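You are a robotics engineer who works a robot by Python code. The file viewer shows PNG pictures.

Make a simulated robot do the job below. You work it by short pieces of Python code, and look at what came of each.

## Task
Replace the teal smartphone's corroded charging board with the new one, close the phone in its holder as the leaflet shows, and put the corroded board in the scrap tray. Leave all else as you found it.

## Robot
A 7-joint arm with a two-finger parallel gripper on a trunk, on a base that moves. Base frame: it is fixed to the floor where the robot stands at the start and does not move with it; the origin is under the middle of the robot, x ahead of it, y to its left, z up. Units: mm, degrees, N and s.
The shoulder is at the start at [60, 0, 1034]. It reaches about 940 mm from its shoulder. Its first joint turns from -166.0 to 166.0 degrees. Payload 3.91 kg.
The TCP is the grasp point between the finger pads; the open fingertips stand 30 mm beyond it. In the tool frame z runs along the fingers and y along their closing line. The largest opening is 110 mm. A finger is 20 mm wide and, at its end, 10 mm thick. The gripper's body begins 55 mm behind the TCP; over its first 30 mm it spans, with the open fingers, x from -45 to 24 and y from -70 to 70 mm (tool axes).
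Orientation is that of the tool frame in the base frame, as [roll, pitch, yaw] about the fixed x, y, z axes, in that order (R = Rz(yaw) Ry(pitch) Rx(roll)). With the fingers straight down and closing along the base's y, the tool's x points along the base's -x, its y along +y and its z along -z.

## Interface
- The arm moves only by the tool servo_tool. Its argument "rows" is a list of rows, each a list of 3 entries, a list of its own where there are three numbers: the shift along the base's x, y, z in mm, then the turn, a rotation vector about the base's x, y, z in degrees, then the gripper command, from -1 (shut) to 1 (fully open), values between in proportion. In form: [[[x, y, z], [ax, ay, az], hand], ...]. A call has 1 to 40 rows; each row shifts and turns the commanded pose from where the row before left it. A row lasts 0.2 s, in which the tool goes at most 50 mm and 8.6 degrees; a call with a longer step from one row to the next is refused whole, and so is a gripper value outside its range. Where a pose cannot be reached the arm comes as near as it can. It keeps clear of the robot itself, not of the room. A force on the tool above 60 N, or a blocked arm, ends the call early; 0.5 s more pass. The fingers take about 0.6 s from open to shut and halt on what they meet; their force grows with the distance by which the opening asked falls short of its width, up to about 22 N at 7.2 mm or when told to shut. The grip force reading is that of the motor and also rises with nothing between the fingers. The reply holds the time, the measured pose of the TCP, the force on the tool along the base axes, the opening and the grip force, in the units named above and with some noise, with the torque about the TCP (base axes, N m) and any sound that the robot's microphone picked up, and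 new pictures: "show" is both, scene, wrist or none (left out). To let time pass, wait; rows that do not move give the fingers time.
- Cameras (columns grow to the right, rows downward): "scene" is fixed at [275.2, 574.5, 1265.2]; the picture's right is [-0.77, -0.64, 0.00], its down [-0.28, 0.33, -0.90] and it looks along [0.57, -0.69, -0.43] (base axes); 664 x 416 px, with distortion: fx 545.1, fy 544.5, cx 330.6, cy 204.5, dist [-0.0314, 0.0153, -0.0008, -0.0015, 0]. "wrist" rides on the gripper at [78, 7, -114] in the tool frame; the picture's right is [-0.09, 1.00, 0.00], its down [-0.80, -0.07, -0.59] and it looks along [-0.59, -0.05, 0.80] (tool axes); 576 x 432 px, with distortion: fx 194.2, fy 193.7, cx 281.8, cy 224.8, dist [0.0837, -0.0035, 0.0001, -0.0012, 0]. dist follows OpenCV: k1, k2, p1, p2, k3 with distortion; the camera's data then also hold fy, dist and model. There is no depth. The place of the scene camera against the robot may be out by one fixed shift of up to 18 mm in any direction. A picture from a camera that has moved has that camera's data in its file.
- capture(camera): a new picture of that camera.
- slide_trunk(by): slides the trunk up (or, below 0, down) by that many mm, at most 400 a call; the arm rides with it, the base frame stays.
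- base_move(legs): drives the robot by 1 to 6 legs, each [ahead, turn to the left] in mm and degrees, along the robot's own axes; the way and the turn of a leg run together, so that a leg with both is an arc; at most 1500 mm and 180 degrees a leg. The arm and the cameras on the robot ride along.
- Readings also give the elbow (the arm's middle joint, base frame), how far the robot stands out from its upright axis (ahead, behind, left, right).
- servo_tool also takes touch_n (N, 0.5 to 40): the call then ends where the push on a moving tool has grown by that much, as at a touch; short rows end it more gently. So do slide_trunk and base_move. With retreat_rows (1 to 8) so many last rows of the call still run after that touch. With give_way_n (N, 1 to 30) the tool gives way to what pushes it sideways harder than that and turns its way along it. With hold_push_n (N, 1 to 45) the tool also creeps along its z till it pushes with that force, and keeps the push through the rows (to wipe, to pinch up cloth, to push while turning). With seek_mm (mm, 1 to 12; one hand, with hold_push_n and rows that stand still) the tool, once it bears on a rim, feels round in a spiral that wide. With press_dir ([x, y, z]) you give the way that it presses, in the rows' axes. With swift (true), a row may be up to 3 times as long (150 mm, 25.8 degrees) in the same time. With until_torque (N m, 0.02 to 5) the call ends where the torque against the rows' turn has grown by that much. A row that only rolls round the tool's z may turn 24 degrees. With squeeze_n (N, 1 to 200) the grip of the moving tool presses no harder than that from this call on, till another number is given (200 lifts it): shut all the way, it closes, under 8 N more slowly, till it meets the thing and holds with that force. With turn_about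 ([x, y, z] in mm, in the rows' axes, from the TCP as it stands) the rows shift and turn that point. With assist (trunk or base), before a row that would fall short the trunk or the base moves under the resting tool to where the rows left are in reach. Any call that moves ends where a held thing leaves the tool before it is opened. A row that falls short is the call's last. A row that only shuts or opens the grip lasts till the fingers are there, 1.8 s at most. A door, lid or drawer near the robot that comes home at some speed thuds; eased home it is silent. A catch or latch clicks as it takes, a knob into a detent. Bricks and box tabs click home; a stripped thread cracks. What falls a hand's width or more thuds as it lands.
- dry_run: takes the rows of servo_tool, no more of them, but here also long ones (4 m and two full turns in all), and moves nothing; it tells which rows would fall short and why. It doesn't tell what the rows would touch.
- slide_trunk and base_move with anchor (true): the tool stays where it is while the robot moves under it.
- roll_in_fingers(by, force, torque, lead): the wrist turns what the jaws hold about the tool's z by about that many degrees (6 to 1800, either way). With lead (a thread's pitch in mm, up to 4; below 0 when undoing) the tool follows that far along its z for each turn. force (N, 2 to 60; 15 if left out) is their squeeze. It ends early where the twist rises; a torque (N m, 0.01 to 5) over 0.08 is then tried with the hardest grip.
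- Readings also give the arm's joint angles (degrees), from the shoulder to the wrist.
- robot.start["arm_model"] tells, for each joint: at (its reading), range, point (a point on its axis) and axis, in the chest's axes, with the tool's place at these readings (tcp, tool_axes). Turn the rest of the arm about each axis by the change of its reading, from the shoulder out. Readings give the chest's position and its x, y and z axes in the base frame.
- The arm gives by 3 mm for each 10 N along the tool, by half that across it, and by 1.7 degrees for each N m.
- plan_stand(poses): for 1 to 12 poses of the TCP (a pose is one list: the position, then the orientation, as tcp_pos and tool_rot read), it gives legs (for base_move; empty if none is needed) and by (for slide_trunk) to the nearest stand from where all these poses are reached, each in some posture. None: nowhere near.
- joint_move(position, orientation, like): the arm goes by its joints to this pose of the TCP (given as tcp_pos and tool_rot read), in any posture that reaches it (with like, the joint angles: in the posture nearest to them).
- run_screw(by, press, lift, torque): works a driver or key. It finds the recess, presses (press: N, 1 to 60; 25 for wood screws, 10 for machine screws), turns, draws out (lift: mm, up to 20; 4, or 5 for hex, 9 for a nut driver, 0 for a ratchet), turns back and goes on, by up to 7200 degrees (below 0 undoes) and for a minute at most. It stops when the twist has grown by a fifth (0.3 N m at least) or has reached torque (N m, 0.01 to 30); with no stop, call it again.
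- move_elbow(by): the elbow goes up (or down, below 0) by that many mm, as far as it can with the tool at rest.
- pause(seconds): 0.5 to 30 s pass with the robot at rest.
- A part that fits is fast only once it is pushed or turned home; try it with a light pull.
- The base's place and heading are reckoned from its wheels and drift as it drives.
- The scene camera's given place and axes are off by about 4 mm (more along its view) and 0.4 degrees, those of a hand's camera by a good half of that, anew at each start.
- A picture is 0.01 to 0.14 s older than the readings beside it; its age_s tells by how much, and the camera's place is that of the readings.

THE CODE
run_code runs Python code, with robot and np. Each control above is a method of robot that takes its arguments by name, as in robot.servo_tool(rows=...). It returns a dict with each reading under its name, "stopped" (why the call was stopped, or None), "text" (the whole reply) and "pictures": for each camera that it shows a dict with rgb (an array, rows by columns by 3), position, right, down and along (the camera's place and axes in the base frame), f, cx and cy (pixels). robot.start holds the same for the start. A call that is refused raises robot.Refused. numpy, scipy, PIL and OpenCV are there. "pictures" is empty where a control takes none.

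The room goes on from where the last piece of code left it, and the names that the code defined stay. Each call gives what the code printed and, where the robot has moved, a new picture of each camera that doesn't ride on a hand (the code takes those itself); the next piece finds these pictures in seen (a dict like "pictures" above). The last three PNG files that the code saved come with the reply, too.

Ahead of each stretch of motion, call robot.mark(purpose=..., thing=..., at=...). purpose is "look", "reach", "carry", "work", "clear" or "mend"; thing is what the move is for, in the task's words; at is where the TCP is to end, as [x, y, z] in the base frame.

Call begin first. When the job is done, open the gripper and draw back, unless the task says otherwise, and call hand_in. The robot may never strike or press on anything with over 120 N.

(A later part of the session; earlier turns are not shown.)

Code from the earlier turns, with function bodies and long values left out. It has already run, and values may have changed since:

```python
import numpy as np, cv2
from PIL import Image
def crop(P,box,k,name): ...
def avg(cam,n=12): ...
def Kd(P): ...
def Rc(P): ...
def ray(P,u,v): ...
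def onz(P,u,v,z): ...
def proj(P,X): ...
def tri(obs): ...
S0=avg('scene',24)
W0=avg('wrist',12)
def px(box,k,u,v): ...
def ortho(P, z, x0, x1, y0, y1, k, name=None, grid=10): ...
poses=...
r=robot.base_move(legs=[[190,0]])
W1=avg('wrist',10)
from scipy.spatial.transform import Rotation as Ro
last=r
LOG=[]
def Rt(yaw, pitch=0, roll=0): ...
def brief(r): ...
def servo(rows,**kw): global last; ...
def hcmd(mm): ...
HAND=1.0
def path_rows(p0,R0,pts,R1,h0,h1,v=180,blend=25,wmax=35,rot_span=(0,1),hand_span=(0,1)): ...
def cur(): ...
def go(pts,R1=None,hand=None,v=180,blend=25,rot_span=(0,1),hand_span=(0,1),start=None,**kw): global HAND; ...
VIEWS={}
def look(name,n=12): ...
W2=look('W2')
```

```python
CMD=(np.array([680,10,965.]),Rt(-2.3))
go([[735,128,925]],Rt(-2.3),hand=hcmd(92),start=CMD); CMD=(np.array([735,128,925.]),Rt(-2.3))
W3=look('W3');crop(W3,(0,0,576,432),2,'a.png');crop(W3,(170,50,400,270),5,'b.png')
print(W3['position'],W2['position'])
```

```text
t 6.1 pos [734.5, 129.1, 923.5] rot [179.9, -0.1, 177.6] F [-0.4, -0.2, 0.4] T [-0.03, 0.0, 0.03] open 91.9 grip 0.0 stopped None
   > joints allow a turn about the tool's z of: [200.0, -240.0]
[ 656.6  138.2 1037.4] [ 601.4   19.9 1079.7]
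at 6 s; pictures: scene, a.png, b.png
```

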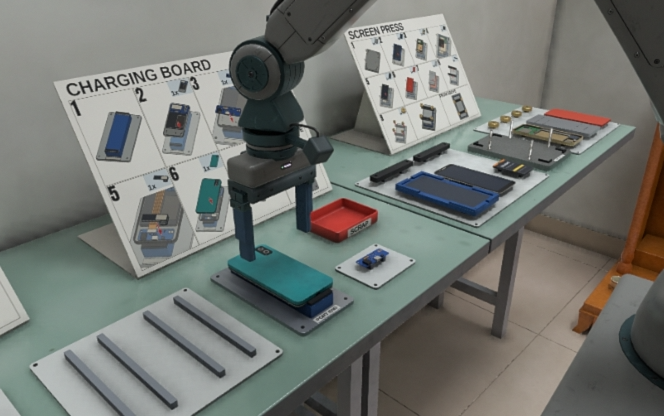

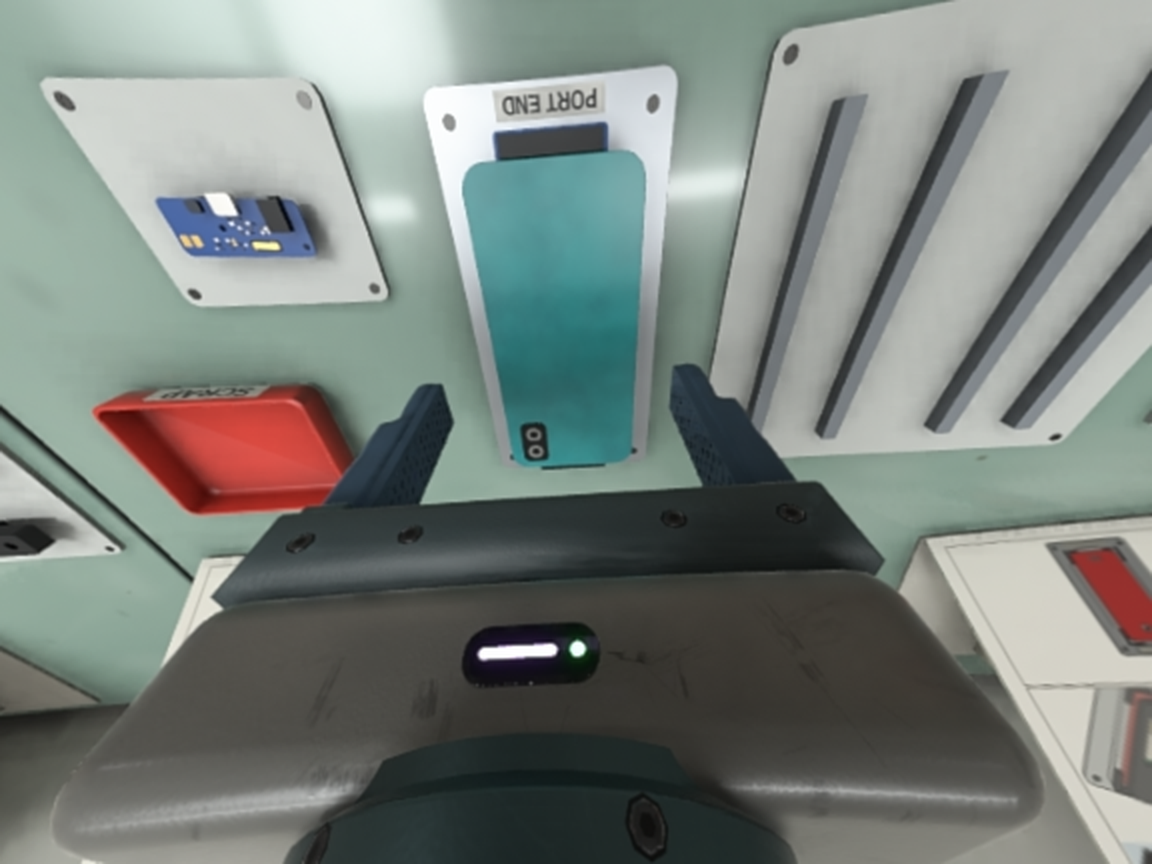

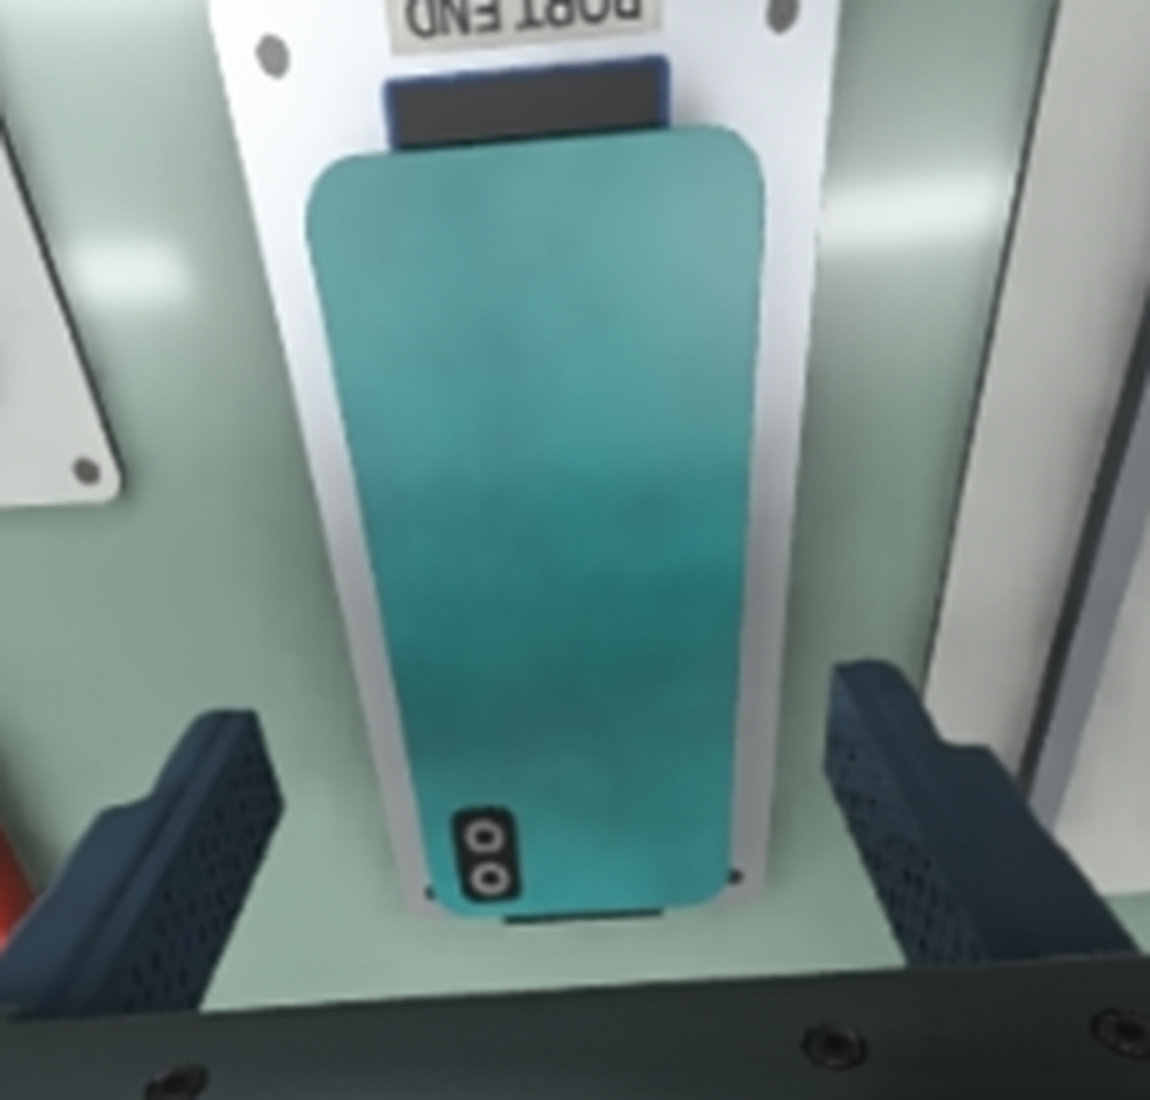

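```python
from scipy.optimize import least_squares
from scipy import ndimage as ndi
def disc(P,X,rad=2.7,win=7,k=6,dark=True):
    im=ortho(P,X[2],X[0]-win-6,X[0]+win+6,X[1]-win-6,X[1]+win+6,k,None,0).astype(np.float32).mean(2)
    n=int((rad+2.0)*k);yy,xx=np.mgrid[-n:n+1,-n:n+1];rr=np.hypot(xx,yy)/k
    T=(1/(1+np.exp(-(rr-rad)/.35))).astype(np.float32);M=(rr<=rad+1.8).astype(np.float32)
    if not dark:T=1-T
    T=(T-(T*M).sum()/M.sum())*M
    num=cv2.filter2D(im,-1,T);m=cv2.filter2D(im,-1,M)/M.sum();var=cv2.filter2D(im*im,-1,M)-m*m*M.sum()
    C=num/np.sqrt(np.maximum(var,M.sum()*4))/np.linalg.norm(T)
    b=6*k;C2=C[b:-b,b:-b];i,j=np.unravel_index(np.argmax(C2),C2.shape);i+=b;j+=b
    di=.5*(C[i-1,j]-C[i+1,j])/(C[i-1,j]-2*C[i,j]+C[i+1,j]-1e-9);dj=.5*(C[i,j-1]-C[i,j+1])/(C[i,j-1]-2*C[i,j]+C[i,j+1]-1e-9)
    Y=np.array([X[0]+win+6-(i+np.clip(di,-1,1)+.5)/k,X[1]+win+6-(j+np.clip(dj,-1,1)+.5)/k,X[2]])
    return proj(P,Y)[0],float(C[i,j]),Y
man={'W1':dict(N1=(957,302),N2=(821,311),N3=(905,390),N4=(789,395),H2=(1042,309),H4=(910,492),R3=(1061,495)),
'W2':dict(N1=(605,217),N2=(450,229),N3=(604,338),N4=(476,345),H1=(863,207),H2=(704,225),H4=(671,464),R1=(978,172),R3=(836,461)),
'W3':dict(N1=(304,99),N2=(65,100),N3=(375,288),N4=(194,294),H1=(653,103),H2=(449,122),R1=(790,54),R4=(1055,437))}
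OBS={}
for vn,d in man.items():
    P=VIEWS[vn];OBS[vn]={}
    for n,(u,v) in d.items():
        uv,c,Y=disc(P,onz(P,u/2-.5,v/2-.5,824),win=3);OBS[vn][n]=uv;print(vn,n,uv,round(c,2),Y)
OBS['S']={}
for n,(u,v) in dict(N1=(375.5,285),N2=(411,260.5),N3=(339,267.5),N4=(376,245.5),H1=(302.6,327),H2=(345.5,298.5),H3=(217.6,276.3),R1=(277,351),R3=(185,290),R4=(35,364.5)).items():
    uv,c,Y=disc(S0,onz(S0,u-.3,v-.3,824),win=3);OBS['S'][n]=uv;print('S',n,uv,round(c,2),Y)
for n in ['N1','N2','N3','N4','H1','H2','H4','R1','R3']:
    print(n,tri([(VIEWS[v],*OBS[v][n]) for v in man if n in OBS[v]]))
```

```text
W1 N1 [477.96 150.91] 0.97 [631.37  38.17 824.  ]
W1 N2 [410.32 155.17] 0.98 [626.11 -49.16 824.  ]
W1 N3 [451.84 194.35] 0.96 [698.46  33.81 824.  ]
W1 N4 [394.32 196.57] 0.96 [693.3  -53.55 824.  ]
W1 H2 [521.02 154.27] 0.97 [643.45  94.44 824.  ]
W1 H4 [454.48 245.38] 0.95 [814.8   83.59 824.  ]
W1 R3 [530.66 247.27] 0.91 [828.61 211.89 824.  ]
W2 N1 [302.17 108.38] 0.98 [630.96  39.05 824.  ]
W2 N2 [224.75 113.99] 0.98 [625.78 -47.78 824.  ]
W2 N3 [302.02 168.28] 0.97 [697.9   34.84 824.  ]
W2 N4 [237.6  172.22] 0.97 [692.52 -51.88 824.  ]
W2 H1 [431.35 102.89] 0.99 [647.46 175.19 824.  ]
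W2 H2 [351.65 112.31] 0.98 [642.49  93.5  824.  ]
W2 H4 [335.35 231.5 ] 0.96 [812.83  82.82 824.  ]
W2 R1 [488.88  85.44] 0.98 [642.09 223.86 824.  ]
W2 R3 [417.71 230.43] 0.96 [826.74 211.84 824.  ]
W3 N1 [151.8   49.64] 0.97 [630.8   39.34 824.  ]
W3 N2 [31.76 50.23] 0.98 [625.51 -47.93 824.  ]
W3 N3 [186.86 143.84] 0.98 [698.05  35.17 824.  ]
W3 N4 [ 96.88 146.65] 0.98 [692.73 -51.97 824.  ]
W3 H1 [326.09  51.41] 0.98 [646.87 174.75 824.  ]
W3 H2 [224.16  60.8 ] 0.98 [641.93  92.8  824.  ]
W3 R1 [395.   26.8] 0.98 [642.06 224.45 824.  ]
W3 R4 [527.22 218.14] 0.96 [840.03 413.45 824.  ]
S N1 [375.07 284.38] 0.96 [641.88  31.05 824.  ]
S N2 [410.87 259.98] 0.92 [637.89 -58.49 824.  ]
S N3 [338.86 267.24] 0.96 [710.55  28.39 824.  ]
S N4 [375.5  244.97] 0.9 [706.91 -61.65 824.  ]
S H1 [302.18 326.68] 0.96 [658.02 168.21 824.  ]
S H2 [345.15 298.08] 0.95 [654.27  84.53 824.  ]
S H3 [217.34 276.02] 0.92 [832.8  160.81 824.  ]
S R1 [277.1 350.9] 0.97 [650.3  221.38 824.  ]
S R3 [184.81 289.74] 0.93 [840.65 213.09 824.  ]
S R4 [ 34.9  364.51] 0.97 [849.94 419.15 824.  ]
N1 (array([631.11,  38.96, 823.31]), [0.52, 0.15, 0.41])
N2 (array([625.87, -48.4 , 823.25]), [0.57, 0.4, 0.49])
N3 (array([698.48,  34.7 , 823.03]), [0.49, 0.27, 0.25])
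N4 (array([693.22, -52.72, 822.93]), [0.68, 0.57, 0.37])
H1 (array([647.07, 174.47, 825.3 ]), [0.17, 0.17])
H2 (array([642.35,  93.01, 825.42]), [0.46, 0.11, 0.35])
H4 (array([813.23,  82.63, 824.56]), [0.67, 0.67])
R1 (array([642.12, 224.82, 822.91]), [0.15, 0.15])
R3 (array([828.47, 212.65, 823.1 ]), [0.71, 0.71])
at 6 s; pictures: none, as the robot has not moved
```

```python
# camera-in-tool from readings
Ts=[];
for vn in VIEWS:
    P=VIEWS[vn];rd=P['reading'];R=Ro.from_euler('xyz',rd['tool_rot'],degrees=True).as_matrix()
    Ts.append((R.T@(P['position']-rd['tcp_pos']),R.T@Rc(P)));print(Ts[-1][0],Ro.from_matrix(Ts[-1][1]).as_euler('xyz',degrees=True))
R=Ro.from_euler('xyz',robot.start['tool_rot'],degrees=True).as_matrix();Ts.append((R.T@(W0['position']-robot.start['tcp_pos']),R.T@Rc(W0)));print(Ts[-1][0],Ro.from_matrix(Ts[-1][1]).as_euler('xyz',degrees=True))
tC=np.mean([t for t,_ in Ts],0);RC=Ro.from_matrix([m for _,m in Ts]).mean().as_matrix();print(tC)
def toolpose(P):
    R=Ro.from_matrix(Rc(P)).as_matrix()@RC.T;return P['position']-R@tC,R
def adj(P,dp,dr):
    Q=dict(P);R=Ro.from_rotvec(dr,degrees=True).as_matrix()@Ro.from_matrix(Rc(P)).as_matrix();Q['position']=P['position']+dp;Q['right'],Q['down'],Q['along']=R.T;return Q
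LM={n:tri([(VIEWS[v],*OBS[v][n]) for v in man if n in OBS[v]])[0] for n in ['N1','N2','N3','N4','H1','H2','H4','R1','R3']}
LM['R4']=onz(W3,*OBS['W3']['R4'],823)
def f(x):
    Q=adj(S0,x[:3],x[3:]);return np.r_[np.concatenate([(proj(Q,LM[n])[0]-uv)/.3 for n,uv in OBS['S'].items() if n in LM]),x[:3]/12,x[3:]/.4]
o=least_squares(f,np.zeros(6));print(o.x,o.fun);SX=o.x
def Sc(P): return adj(P,SX[:3],SX[3:])
def overlay(P,box,k,pts=(),lines=(),name='a.png',gain=1.0):
    im=np.array(Image.fromarray(P['rgb']).crop(box).resize(((box[2]-box[0])*k,(box[3]-box[1])*k),Image.BICUBIC))
    if gain!=1: im=(255*(im/255.)**(1/gain)).astype(np.uint8)
    T=lambda X:((proj(P,X)+.5-box[:2])*k-.5)
    for X in pts:
        for q in T(X): cv2.circle(im,(int(round(q[0])),int(round(q[1]))),2,(255,0,0),-1)
    for L in lines: cv2.polylines(im,[np.round(T(L)*16).astype(np.int32)],False,(255,255,0),1,cv2.LINE_AA,4)
    if name: Image.fromarray(im).save(name)
    return im
def fingerlines(p,R,op):
    L=[]
    for s in(-1,1):
        L.append(np.array([[10,s*op/2,-20],[10,s*op/2,30],[-10,s*op/2,30],[-10,s*op/2,-20]])@R.T+p)
        L.append(np.array([[10,s*op/2,30],[10,s*(op/2+10),30],[-10,s*(op/2+10),30],[-10,s*op/2,30]])@R.T+p)
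    return L
p,R=toolpose(W3);print(p)
overlay(W3,(190,170,380,250),7,lines=fingerlines(p,R,92),name='a.png',gain=1.5)
overlay(Sc(W3['S']),(215,170,335,275),9,lines=fingerlines(p,R,92),name='b.png',gain=1.5)
```

```text
[  78.12    8.46 -114.14] [-36.34   0.    94.98]
[  78.16    7.44 -112.94] [-36.42  -0.19  94.91]
[  78.41    6.03 -113.75] [-36.42  -0.16  94.99]
[  78.4     6.2  -114.04] [-36.29  -0.04  95.08]
[  78.27    7.03 -113.72]
[  4.4    0.34 -11.93   0.01  -0.15  -0.84] [-0.26 -0.19 -0.15 -0.04  0.07 -0.2   0.11  0.67 -0.04 -0.09 -0.03 -0.68
 -0.58  0.88  1.39 -0.55 -0.34  0.14  0.37  0.03 -0.99  0.01 -0.38 -2.1 ]
[734.41 127.96 923.61]
at 6 s; pictures: a.png, b.png
```

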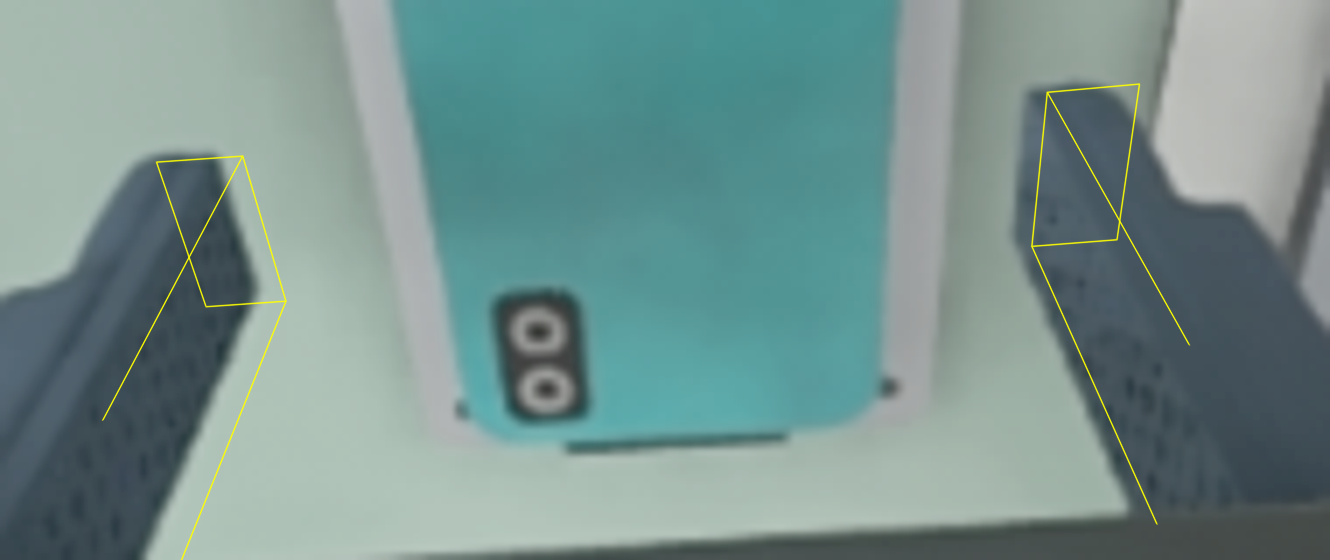

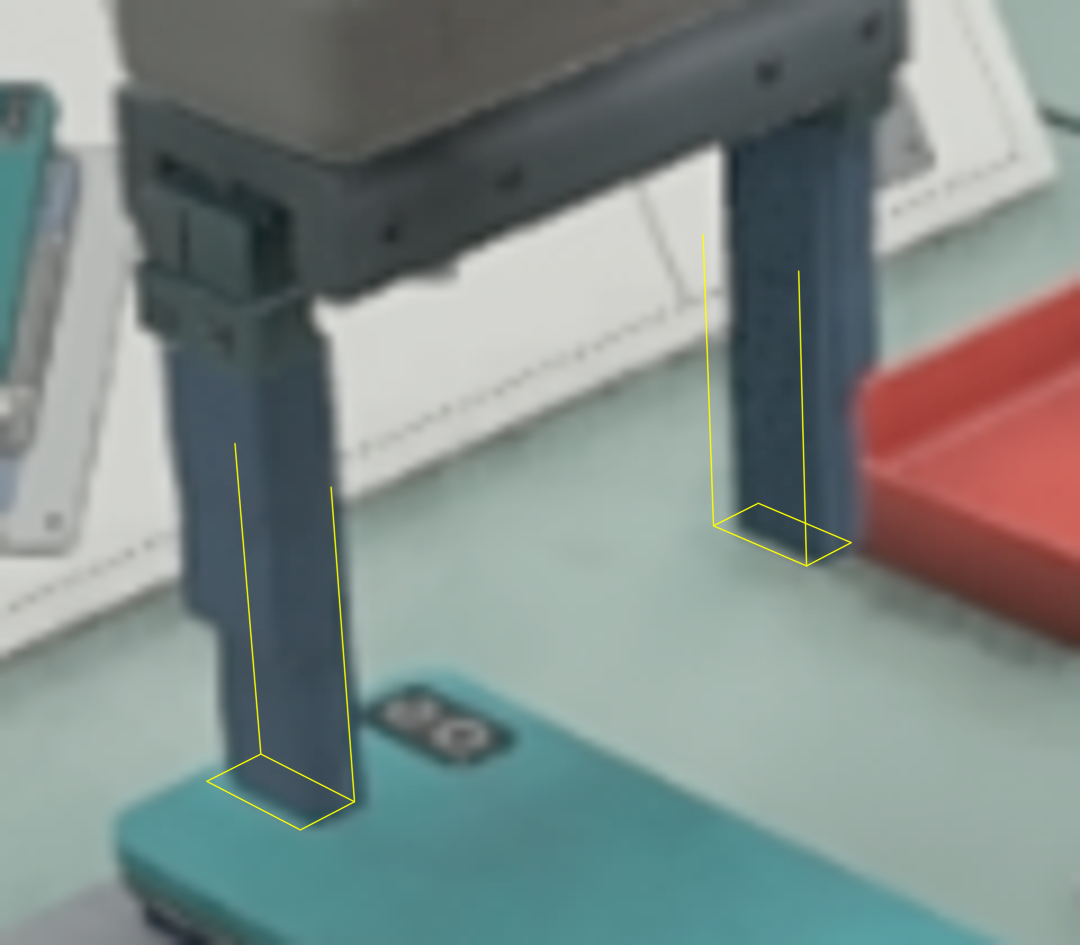

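```python
overlay(W3,(130,240,420,290),5,name='a.png',gain=1.8)
overlay(W2['S'],(315,110,415,220),9,name='b.png',gain=1.8)
overlay(W1['S'],(460,60,550,160),9,name='c.png',gain=1.8)
```

```text
at 6 s; pictures: a.png, b.png, c.png
```

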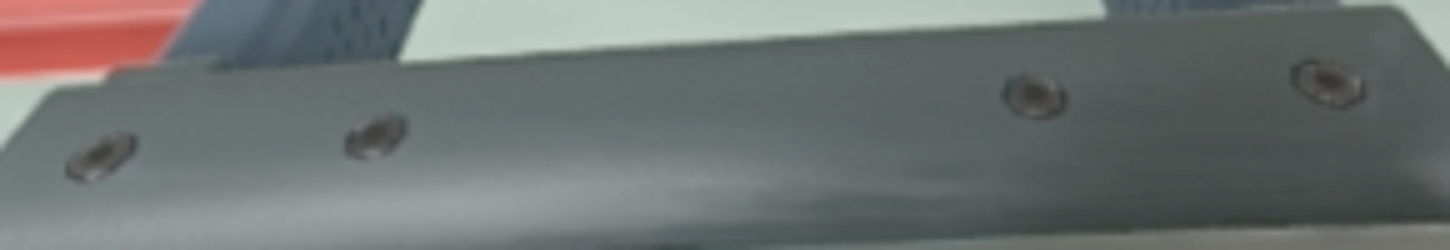

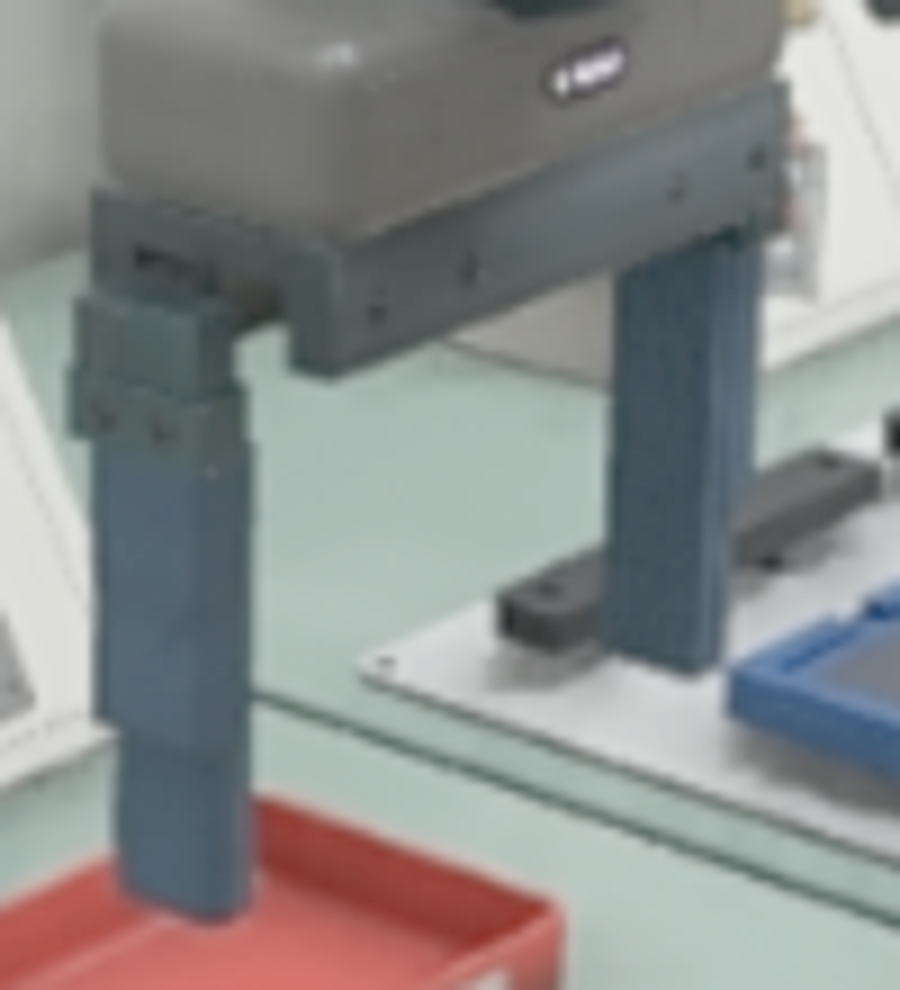

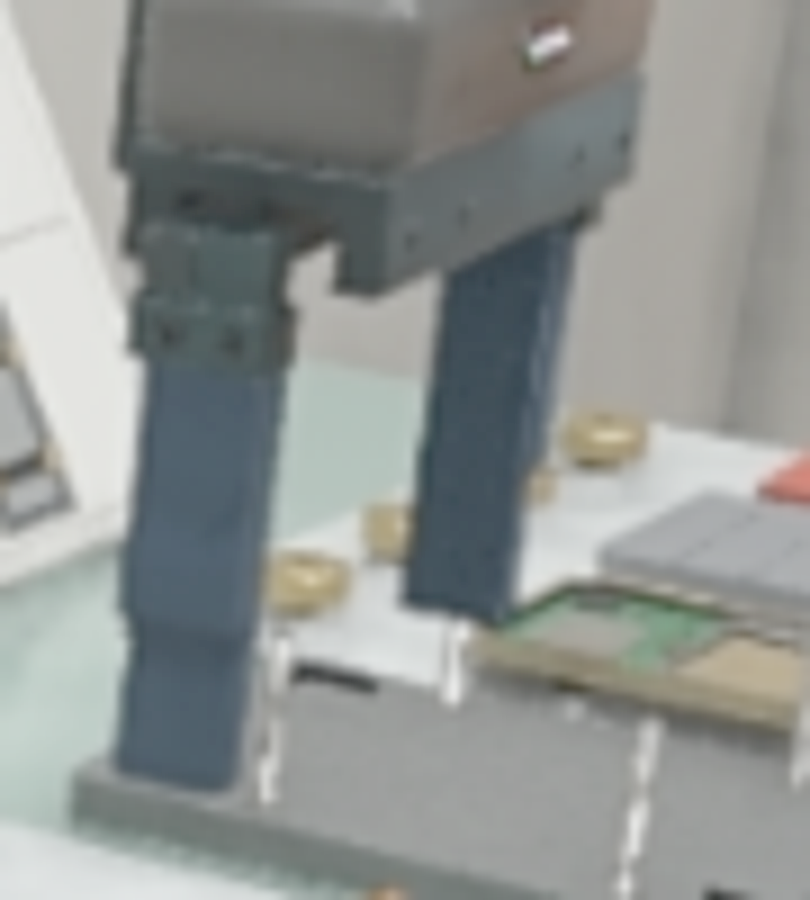

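```python
BW=[px((130,240),5,*q) for q in [(101,157),(376,136.5),(1035,96),(1328,83)]]  # y=-a,-b,+b,+a
BS={'W3':[px((215,170),9,*q) for q in [(868,25),(767,73),(511,180),(390,233)]],
    'W2':[px((315,110),9,*q) for q in [(757,157),(677,187),(470,271),(376,309)]],
    'W1':[px((460,60),9,*q) for q in [(622,137),(578,157),(464,213),(411,239)]]}
FW=[((1,-46),px((190,170),7,219,155)),((-1,-46),px((190,170),7,258,296)),((1,46),px((190,170),7,1029,90)),((-1,46),px((190,170),7,1014,240)),
    ((1,-55.1),px((160,170),5,247,112)),((-1,-55.1),px((160,170),5,284,208)),((1,55.1),px((160,170),5,940,58)),((-1,55.1),px((160,170),5,927,162))]
FS=[('W2',(-1,-55.1),px((315,110),9,603,650)),('W1',(-1,-55.1),px((460,60),9,402,606)),('W3',(-1,-46),px((215,170),9,739,525))]
def Wc(P,HE=None,d=None):
    HE=WX if HE is None else HE
    p,R=toolpose(P)
    if d is not None: p=p+d[:3];R=Ro.from_rotvec(d[3:],degrees=True).as_matrix()@R
    Q=dict(P);Q['position']=p+R@(tC+HE[:3]);Q['right'],Q['down'],Q['along']=(R@Ro.from_rotvec(HE[3:],degrees=True).as_matrix()@RC).T;Q['p']=p;Q['R']=R;return Q
LM['H3']=onz(Sc(S0),*OBS['S']['H3'],825)
def BA(verbose=True):
    global WX,SX,DV,GP
    vs=[v for v in OBS if v!='S'];ns=list(LM)
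    def un(x): return x[:6],x[6:12],x[12:17],{v:x[17+6*i:23+6*i] for i,v in enumerate(vs)},{n:x[17+6*len(vs)+3*i:20+6*len(vs)+3*i] for i,n in enumerate(ns)}
    def f(x,show=False):
        he,sx,g,dv,L=un(x);r={}
        r['prior']=np.r_[he[:3]/2.2,he[3:]/.25,sx[:3]/12,sx[3:]/.5,(g[4]-10)/.5]
        Q=adj(S0,sx[:3],sx[3:]);C={v:Wc(VIEWS[v],he,dv[v]) for v in vs}
        r['S']=((proj(Q,[L[n] for n in OBS['S']])-np.array(list(OBS['S'].values())))/.15).ravel()
        for v in vs:
            r[v]=((proj(C[v],[L[n] for n in OBS[v]])-np.array(list(OBS[v].values())))/.15).ravel();r['d'+v]=np.r_[dv[v][:3]/.35,dv[v][3:]/.08]
        B=np.array([[g[0],y,g[1]] for y in(-g[2],-g[3],g[3],g[2])]);c=C['W3']
        r['bw']=((proj(c,B@c['R'].T+c['p'])-BW)/.3).ravel()
        r['fw']=((proj(c,np.array([[a[0]*g[4],a[1],30] for a,_ in FW])@c['R'].T+c['p'])-[u for _,u in FW])/.4).ravel()
        r['bs']=np.concatenate([((proj(Q,B@C[v]['R'].T+C[v]['p'])-BS[v])/.3).ravel() for v in BS])
        r['fs']=np.concatenate([(proj(Q,C[v]['R']@[a[0]*g[4],a[1],30]+C[v]['p'])[0]-u)/.5 for v,a,u in FS])
        zz=[L[n][2] for n in ns if n[0] in 'NR' and len(n)==2];zh=[L[n][2] for n in ns if n[0]=='H' and len(n)==2]
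        r['flat']=np.r_[np.array(zz)-np.mean(zz),np.array(zh)-np.mean(zh)]/.3
        if show:print({k:round(float(np.sqrt(np.mean(e**2))),2) for k,e in r.items()})
        return np.concatenate(list(r.values()))
    x0=np.r_[np.zeros(6),SX,[24,-64,55,30,10],np.zeros(6*len(vs)),np.concatenate([LM[n] for n in ns])]
    o=least_squares(f,x0,loss='soft_l1',f_scale=2);WX,SX,GP,DV,L=un(o.x);LM.update(L)
    sd=np.sqrt(np.diag(np.linalg.inv(o.jac.T@o.jac)));f(o.x,True)
    print('WX',WX,sd[:6],'\nSX',SX,'\nGP',GP)
    if verbose:
        for v in vs:print(v,DV[v])
        for n in ns:print(n,LM[n])
BA()
def V(n): return Wc(VIEWS[n],None,DV.get(n))
SC=Sc(S0)
for u,v in[(484,835),(490,878)]:
    X=onz(V('W3'),*px((170,50),5,u,v),856);ob=[]
    for P in (V('W3'),V('W1'),SC):
        uv,c,Y=disc(P,X,rad=2,win=3);ob.append((P,*uv));print(c,Y)
    print(tri(ob))
a=[ortho(P,855,635,825,80,180,4,None,20) for P in (V('W3'),V('W2'),SC)];Image.fromarray(np.hstack(a)).save('a.png')
overlay(SC,(220,240,345,325),10,name='b.png',gain=1.6)
```

```text
{'prior': 0.7, 'S': 0.24, 'W1': 0.26, 'dW1': 0.55, 'W2': 0.33, 'dW2': 0.91, 'W3': 0.2, 'dW3': 0.37, 'bw': 0.27, 'fw': 1.05, 'bs': 0.74, 'fs': 0.85, 'flat': 0.27}
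WX [-0.97  2.38  0.4  -0.02 -0.14 -0.11] [0.32 0.14 0.35 0.05 0.1  0.07] 
SX [  5.64   1.77 -10.43   0.09  -0.04  -0.73] 
GP [ 21.78 -61.86  45.93  25.15   9.43]
W1 [ 0.02  0.17 -0.35 -0.06  0.03 -0.  ]
W2 [-0.18 -0.3   0.67 -0.02 -0.04  0.  ]
W3 [ 0.15  0.11 -0.17 -0.02  0.01  0.04]
N1 [632.72  41.33 822.79]
N2 [627.63 -46.12 822.82]
N3 [700.18  37.27 822.67]
N4 [695.07 -50.23 822.71]
H1 [648.59 176.86 825.02]
H2 [643.86  95.47 824.88]
H4 [814.41  85.24 824.92]
R1 [643.52 227.01 822.96]
R3 [830.11 216.09 822.69]
R4 [841.94 417.66 822.8 ]
H3 [818.78 167.32 824.94]
0.9743180274963379 [777.18 107.88 856.  ]
0.5400470495223999 [773.51 108.97 856.  ]
0.7888335585594177 [775.62 110.69 856.  ]
(array([775.75, 109.38, 855.79]), [1.9, 1.69, 0.93])
0.9763486981391907 [788.77 107.21 856.  ]
0.5861911773681641 [791.72 107.31 856.  ]
0.8504073619842529 [790.55 106.49 856.  ]
(array([790.21, 106.78, 856.04]), [1.23, 1.07, 0.19])
at 6 s; pictures: a.png, b.png
```

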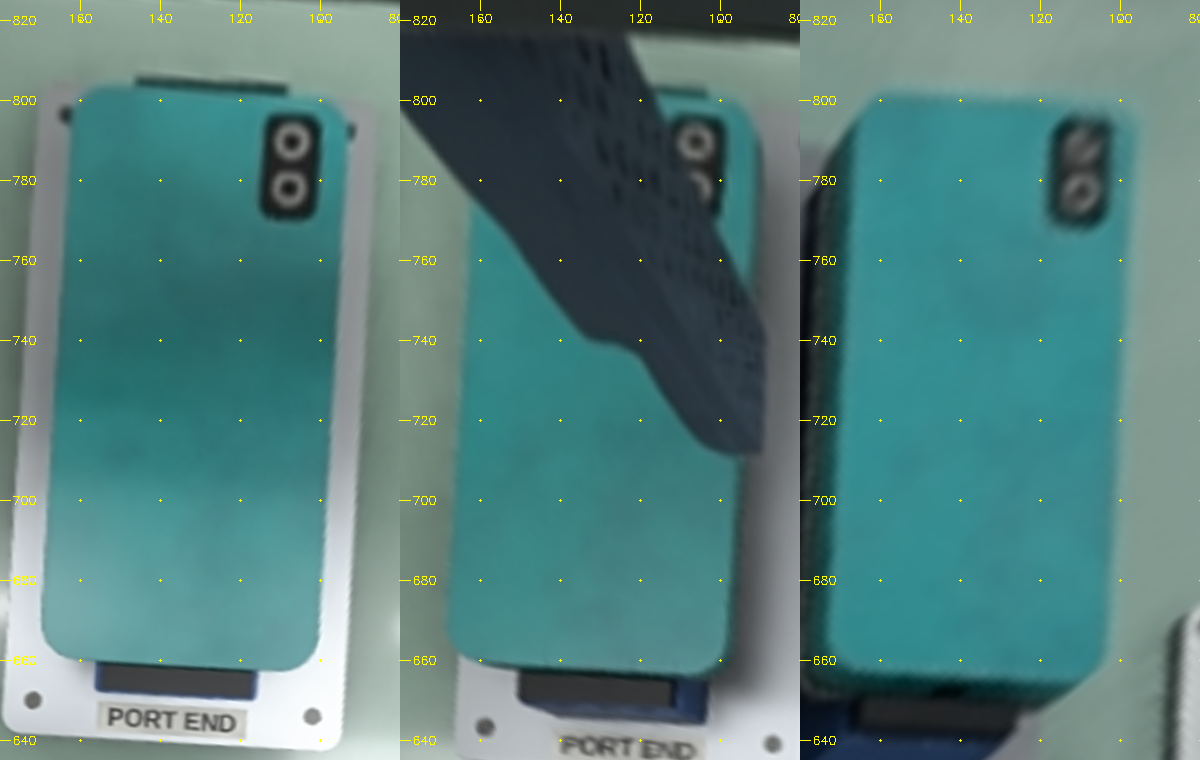

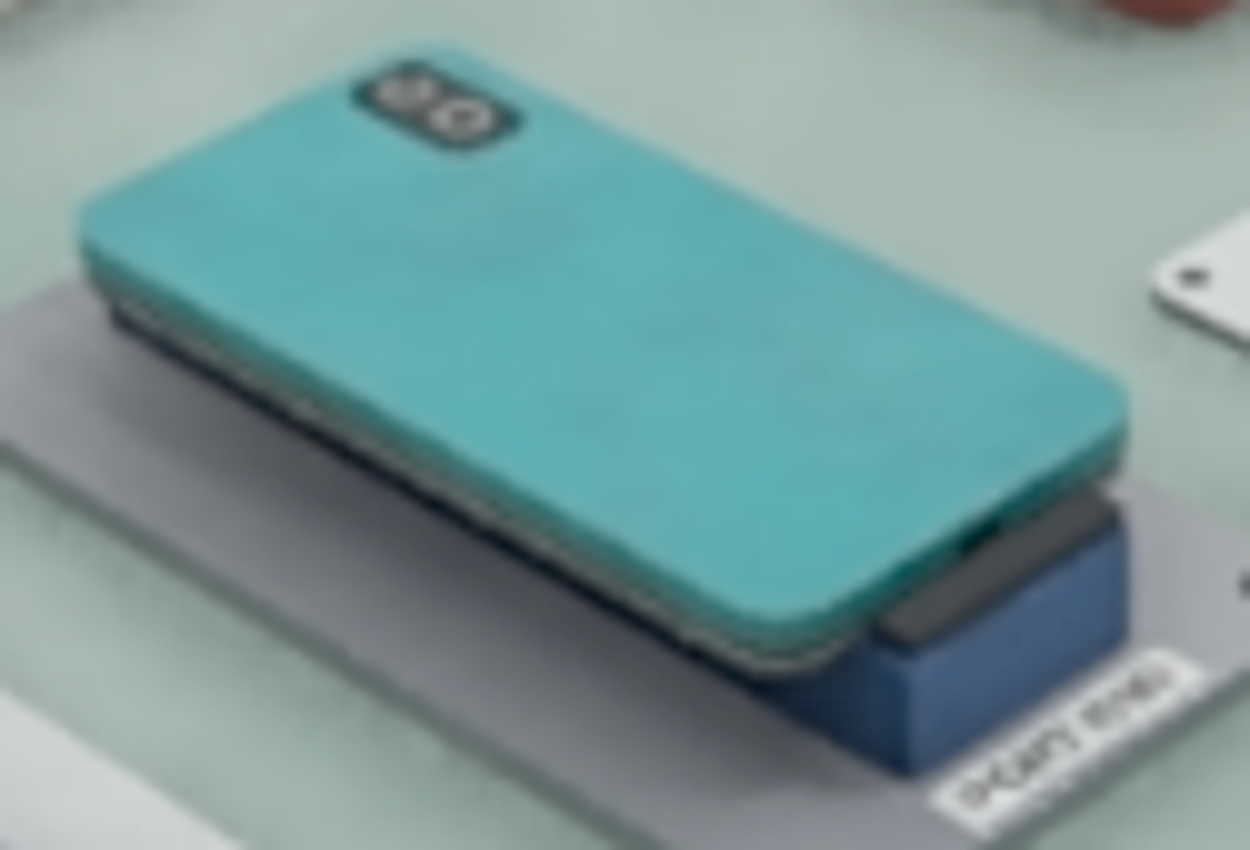

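```python
YAW=-3.32;O=np.array([731.4,131.2,0]);RP=Ro.from_euler('z',YAW,degrees=True).as_matrix()
def B(X): return np.array(X,float)@RP.T+O
def U(X): return (np.array(X,float)-O)@RP
def inP(P):
    Q=dict(P);Q['position']=U(P['position']);Q['right'],Q['down'],Q['along']=(RP.T@Rc(P)).T
    if 'p' in P: Q['p']=U(P['p']);Q['R']=RP.T@P['R']
    return Q
def rrect(cu,cv,L,Wd,r,z):
    pts=[]
    for i,(a,b) in enumerate([(1,1),(-1,1),(-1,-1),(1,-1)]):
        for t in np.linspace(i*90,i*90+90,8): pts.append([cu+a*(L/2-r)+r*np.cos(np.radians(t)),cv+b*(Wd/2-r)+r*np.sin(np.radians(t)),z])
    pts=np.array(pts+pts[:1]);return np.concatenate([np.linspace(pts[i],pts[i+1],6) for i in range(len(pts)-1)])
print(tri([(inP(V('W3')),*px((170,50),5,484,835)),(inP(SC),*px((220,240),10,463,117))]))
print(tri([(inP(V('W3')),*px((170,50),5,490,878)),(inP(SC),*px((220,240),10,408,92))]))
a=[ortho(inP(P),852.7,-90,90,-50,50,4,None,20) for P in (V('W3'),V('W1'),SC)];Image.fromarray(np.hstack(a)).save('a.png')
def side(P,v,u0,u1,z0,z1,k,gain=1.7,axis='v'):
    us=u0+(np.arange(int((u1-u0)*k))+.5)/k;zs=z1-(np.arange(int((z1-z0)*k))+.5)/k
    Z,Uu=np.meshgrid(zs,us,indexing='ij');X=np.stack([Uu,np.full_like(Z,v),Z] if axis=='v' else [np.full_like(Z,v),Uu,Z],-1)
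    q=proj(P,X.reshape(-1,3)).reshape(*Z.shape,2).astype(np.float32);im=cv2.remap(P['rgb'],q[...,0],q[...,1],cv2.INTER_CUBIC)
    im=(255*(im/255.)**(1/gain)).astype(np.uint8)
    for z in np.arange(np.ceil(z0/2)*2,z1,2): r=int((z1-z)*k);cv2.line(im,(0,r),(15,r),(255,255,0),1);cv2.putText(im,'%g'%z,(18,r+4),0,.4,(255,255,0),1);cv2.line(im,(im.shape[1]//2,r),(im.shape[1]//2+8,r),(255,255,0),1)
    for u in np.arange(np.ceil(u0/10)*10,u1,10): c=int((u-u0)*k);cv2.line(im,(c,0),(c,8),(255,255,0),1);cv2.putText(im,'%g'%u,(c-10,20),0,.4,(255,255,0),1)
    return im
Image.fromarray(np.vstack([side(inP(SC),35.3,-80,80,832,862,8),side(inP(V('W1')),-35.3,-80,80,832,862,8),side(inP(V('W2')),-35.3,-80,80,832,862,8)])).save('b.png')
a=[ortho(inP(P),832,-100,100,85,305,3,None,20) for P in (V('W3'),SC)];Image.fromarray(np.hstack(a)).save('c.png')
```

```text
(array([ 48.68, -21.  , 853.13]), [0.28, 0.28])
(array([ 61.25, -21.23, 852.37]), [0.05, 0.05])
at 6 s; pictures: a.png, b.png, c.png
```

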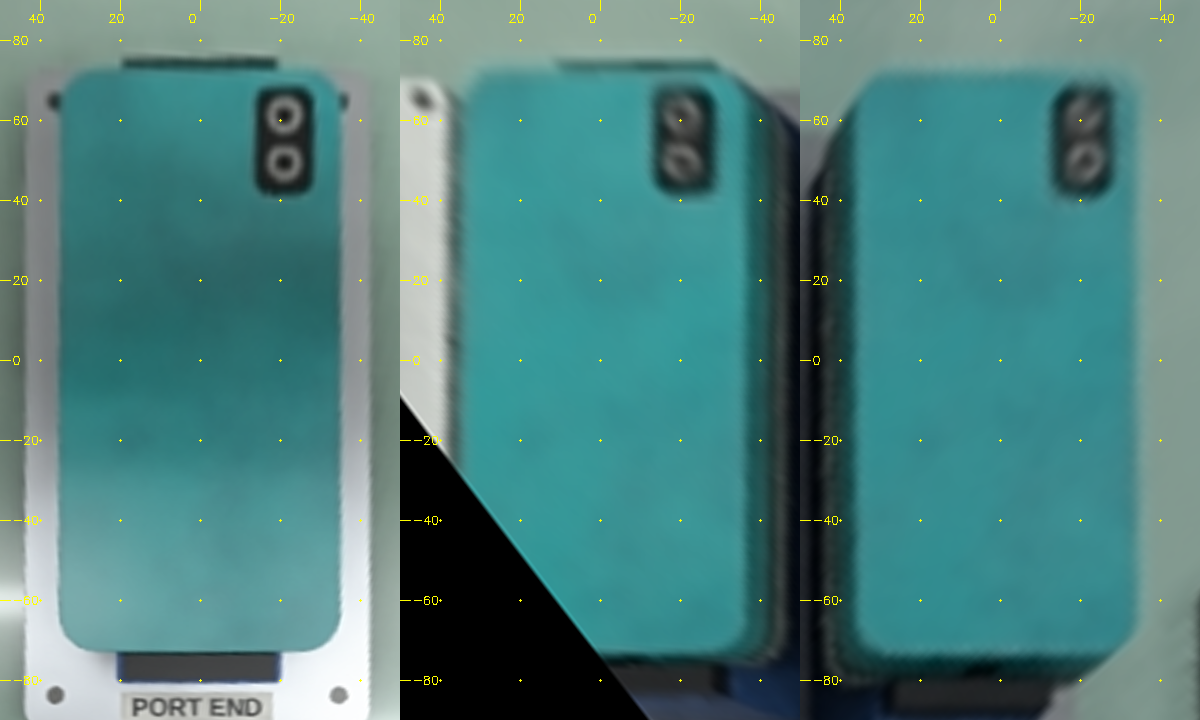

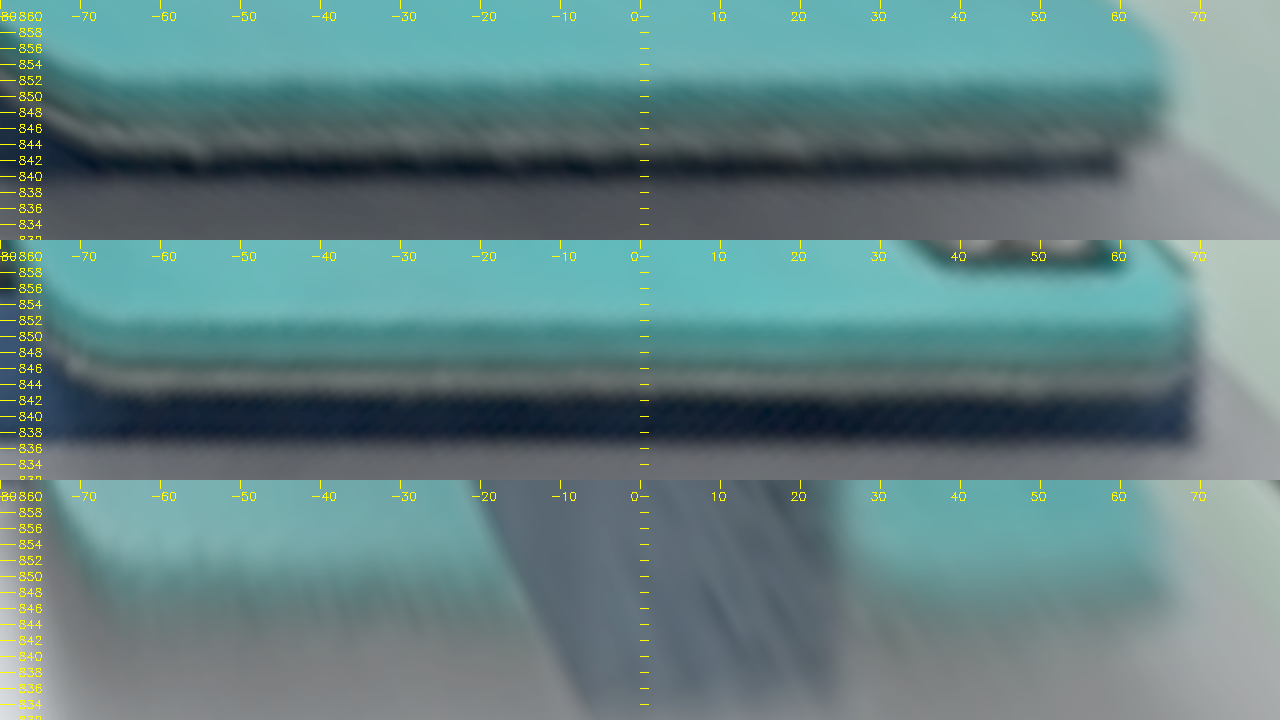

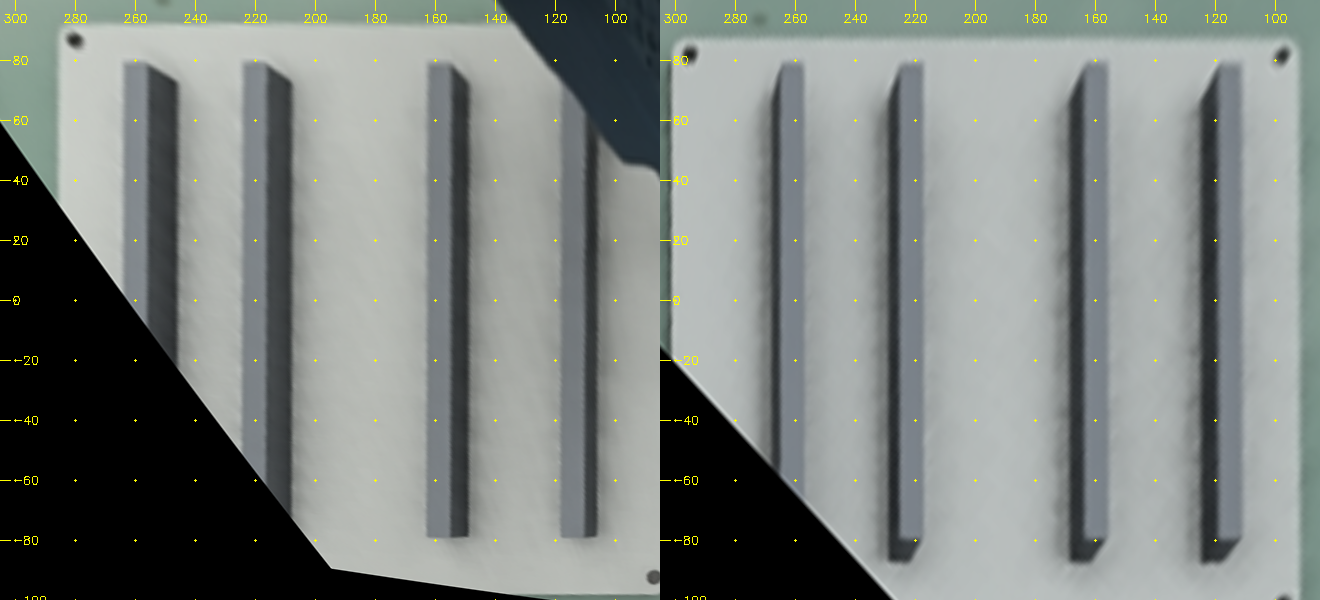

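```python
def now():
    P=robot.capture(camera='wrist')['pictures']['wrist'];p,R=toolpose(P);return p,Ro.from_matrix(R)
def rep():
    p,R=now();e=(Ro.from_matrix(RP.T)*R*Rt(0).inv()).as_euler('xyz',degrees=True);print('   phone frame',U(p),'rpy',e);return U(p),e
def gp(pts,yaw=0,pitch=0,roll=0,**kw):
    r=go([B(p) for p in pts],Rt(YAW+yaw,pitch,roll),start=now(),**kw);rep();return r
def mark(purpose,thing,p): robot.mark(purpose=purpose,thing=thing,at=[round(float(a),1) for a in B(p)])
mark('reach','back cover',[0,0,877.6])
gp([[0,0,900],[0,0,878]],v=70)
W4=look('W4');crop(W4,(170,50,400,270),5,'a.png')
c=V('W4');overlay(Sc(W4['S']),(220,220,345,325),9,lines=fingerlines(c['p'],c['R'],92),name='b.png',gain=1.6)
print(last['chest position'],last['joint angles'])
```

```text
t 7.6 pos [731.3, 132.7, 879.5] rot [180.0, -0.1, 176.7] F [0.0, -0.1, 0.1] T [-0.01, -0.02, -0.02] open 91.9 grip 0.0 stopped None
   > joints allow a turn about the tool's z of: [200.0, -240.0]
   phone frame [ -0.47   1.29 879.17] rpy [ 0.21  0.07 -0.12]
[185.7, 1.4, 1034.5] [-11.3, 34.7, 5.1, 104.8, -4.3, 40.8, 22.0]
at 8 s; pictures: scene, a.png, b.png
```

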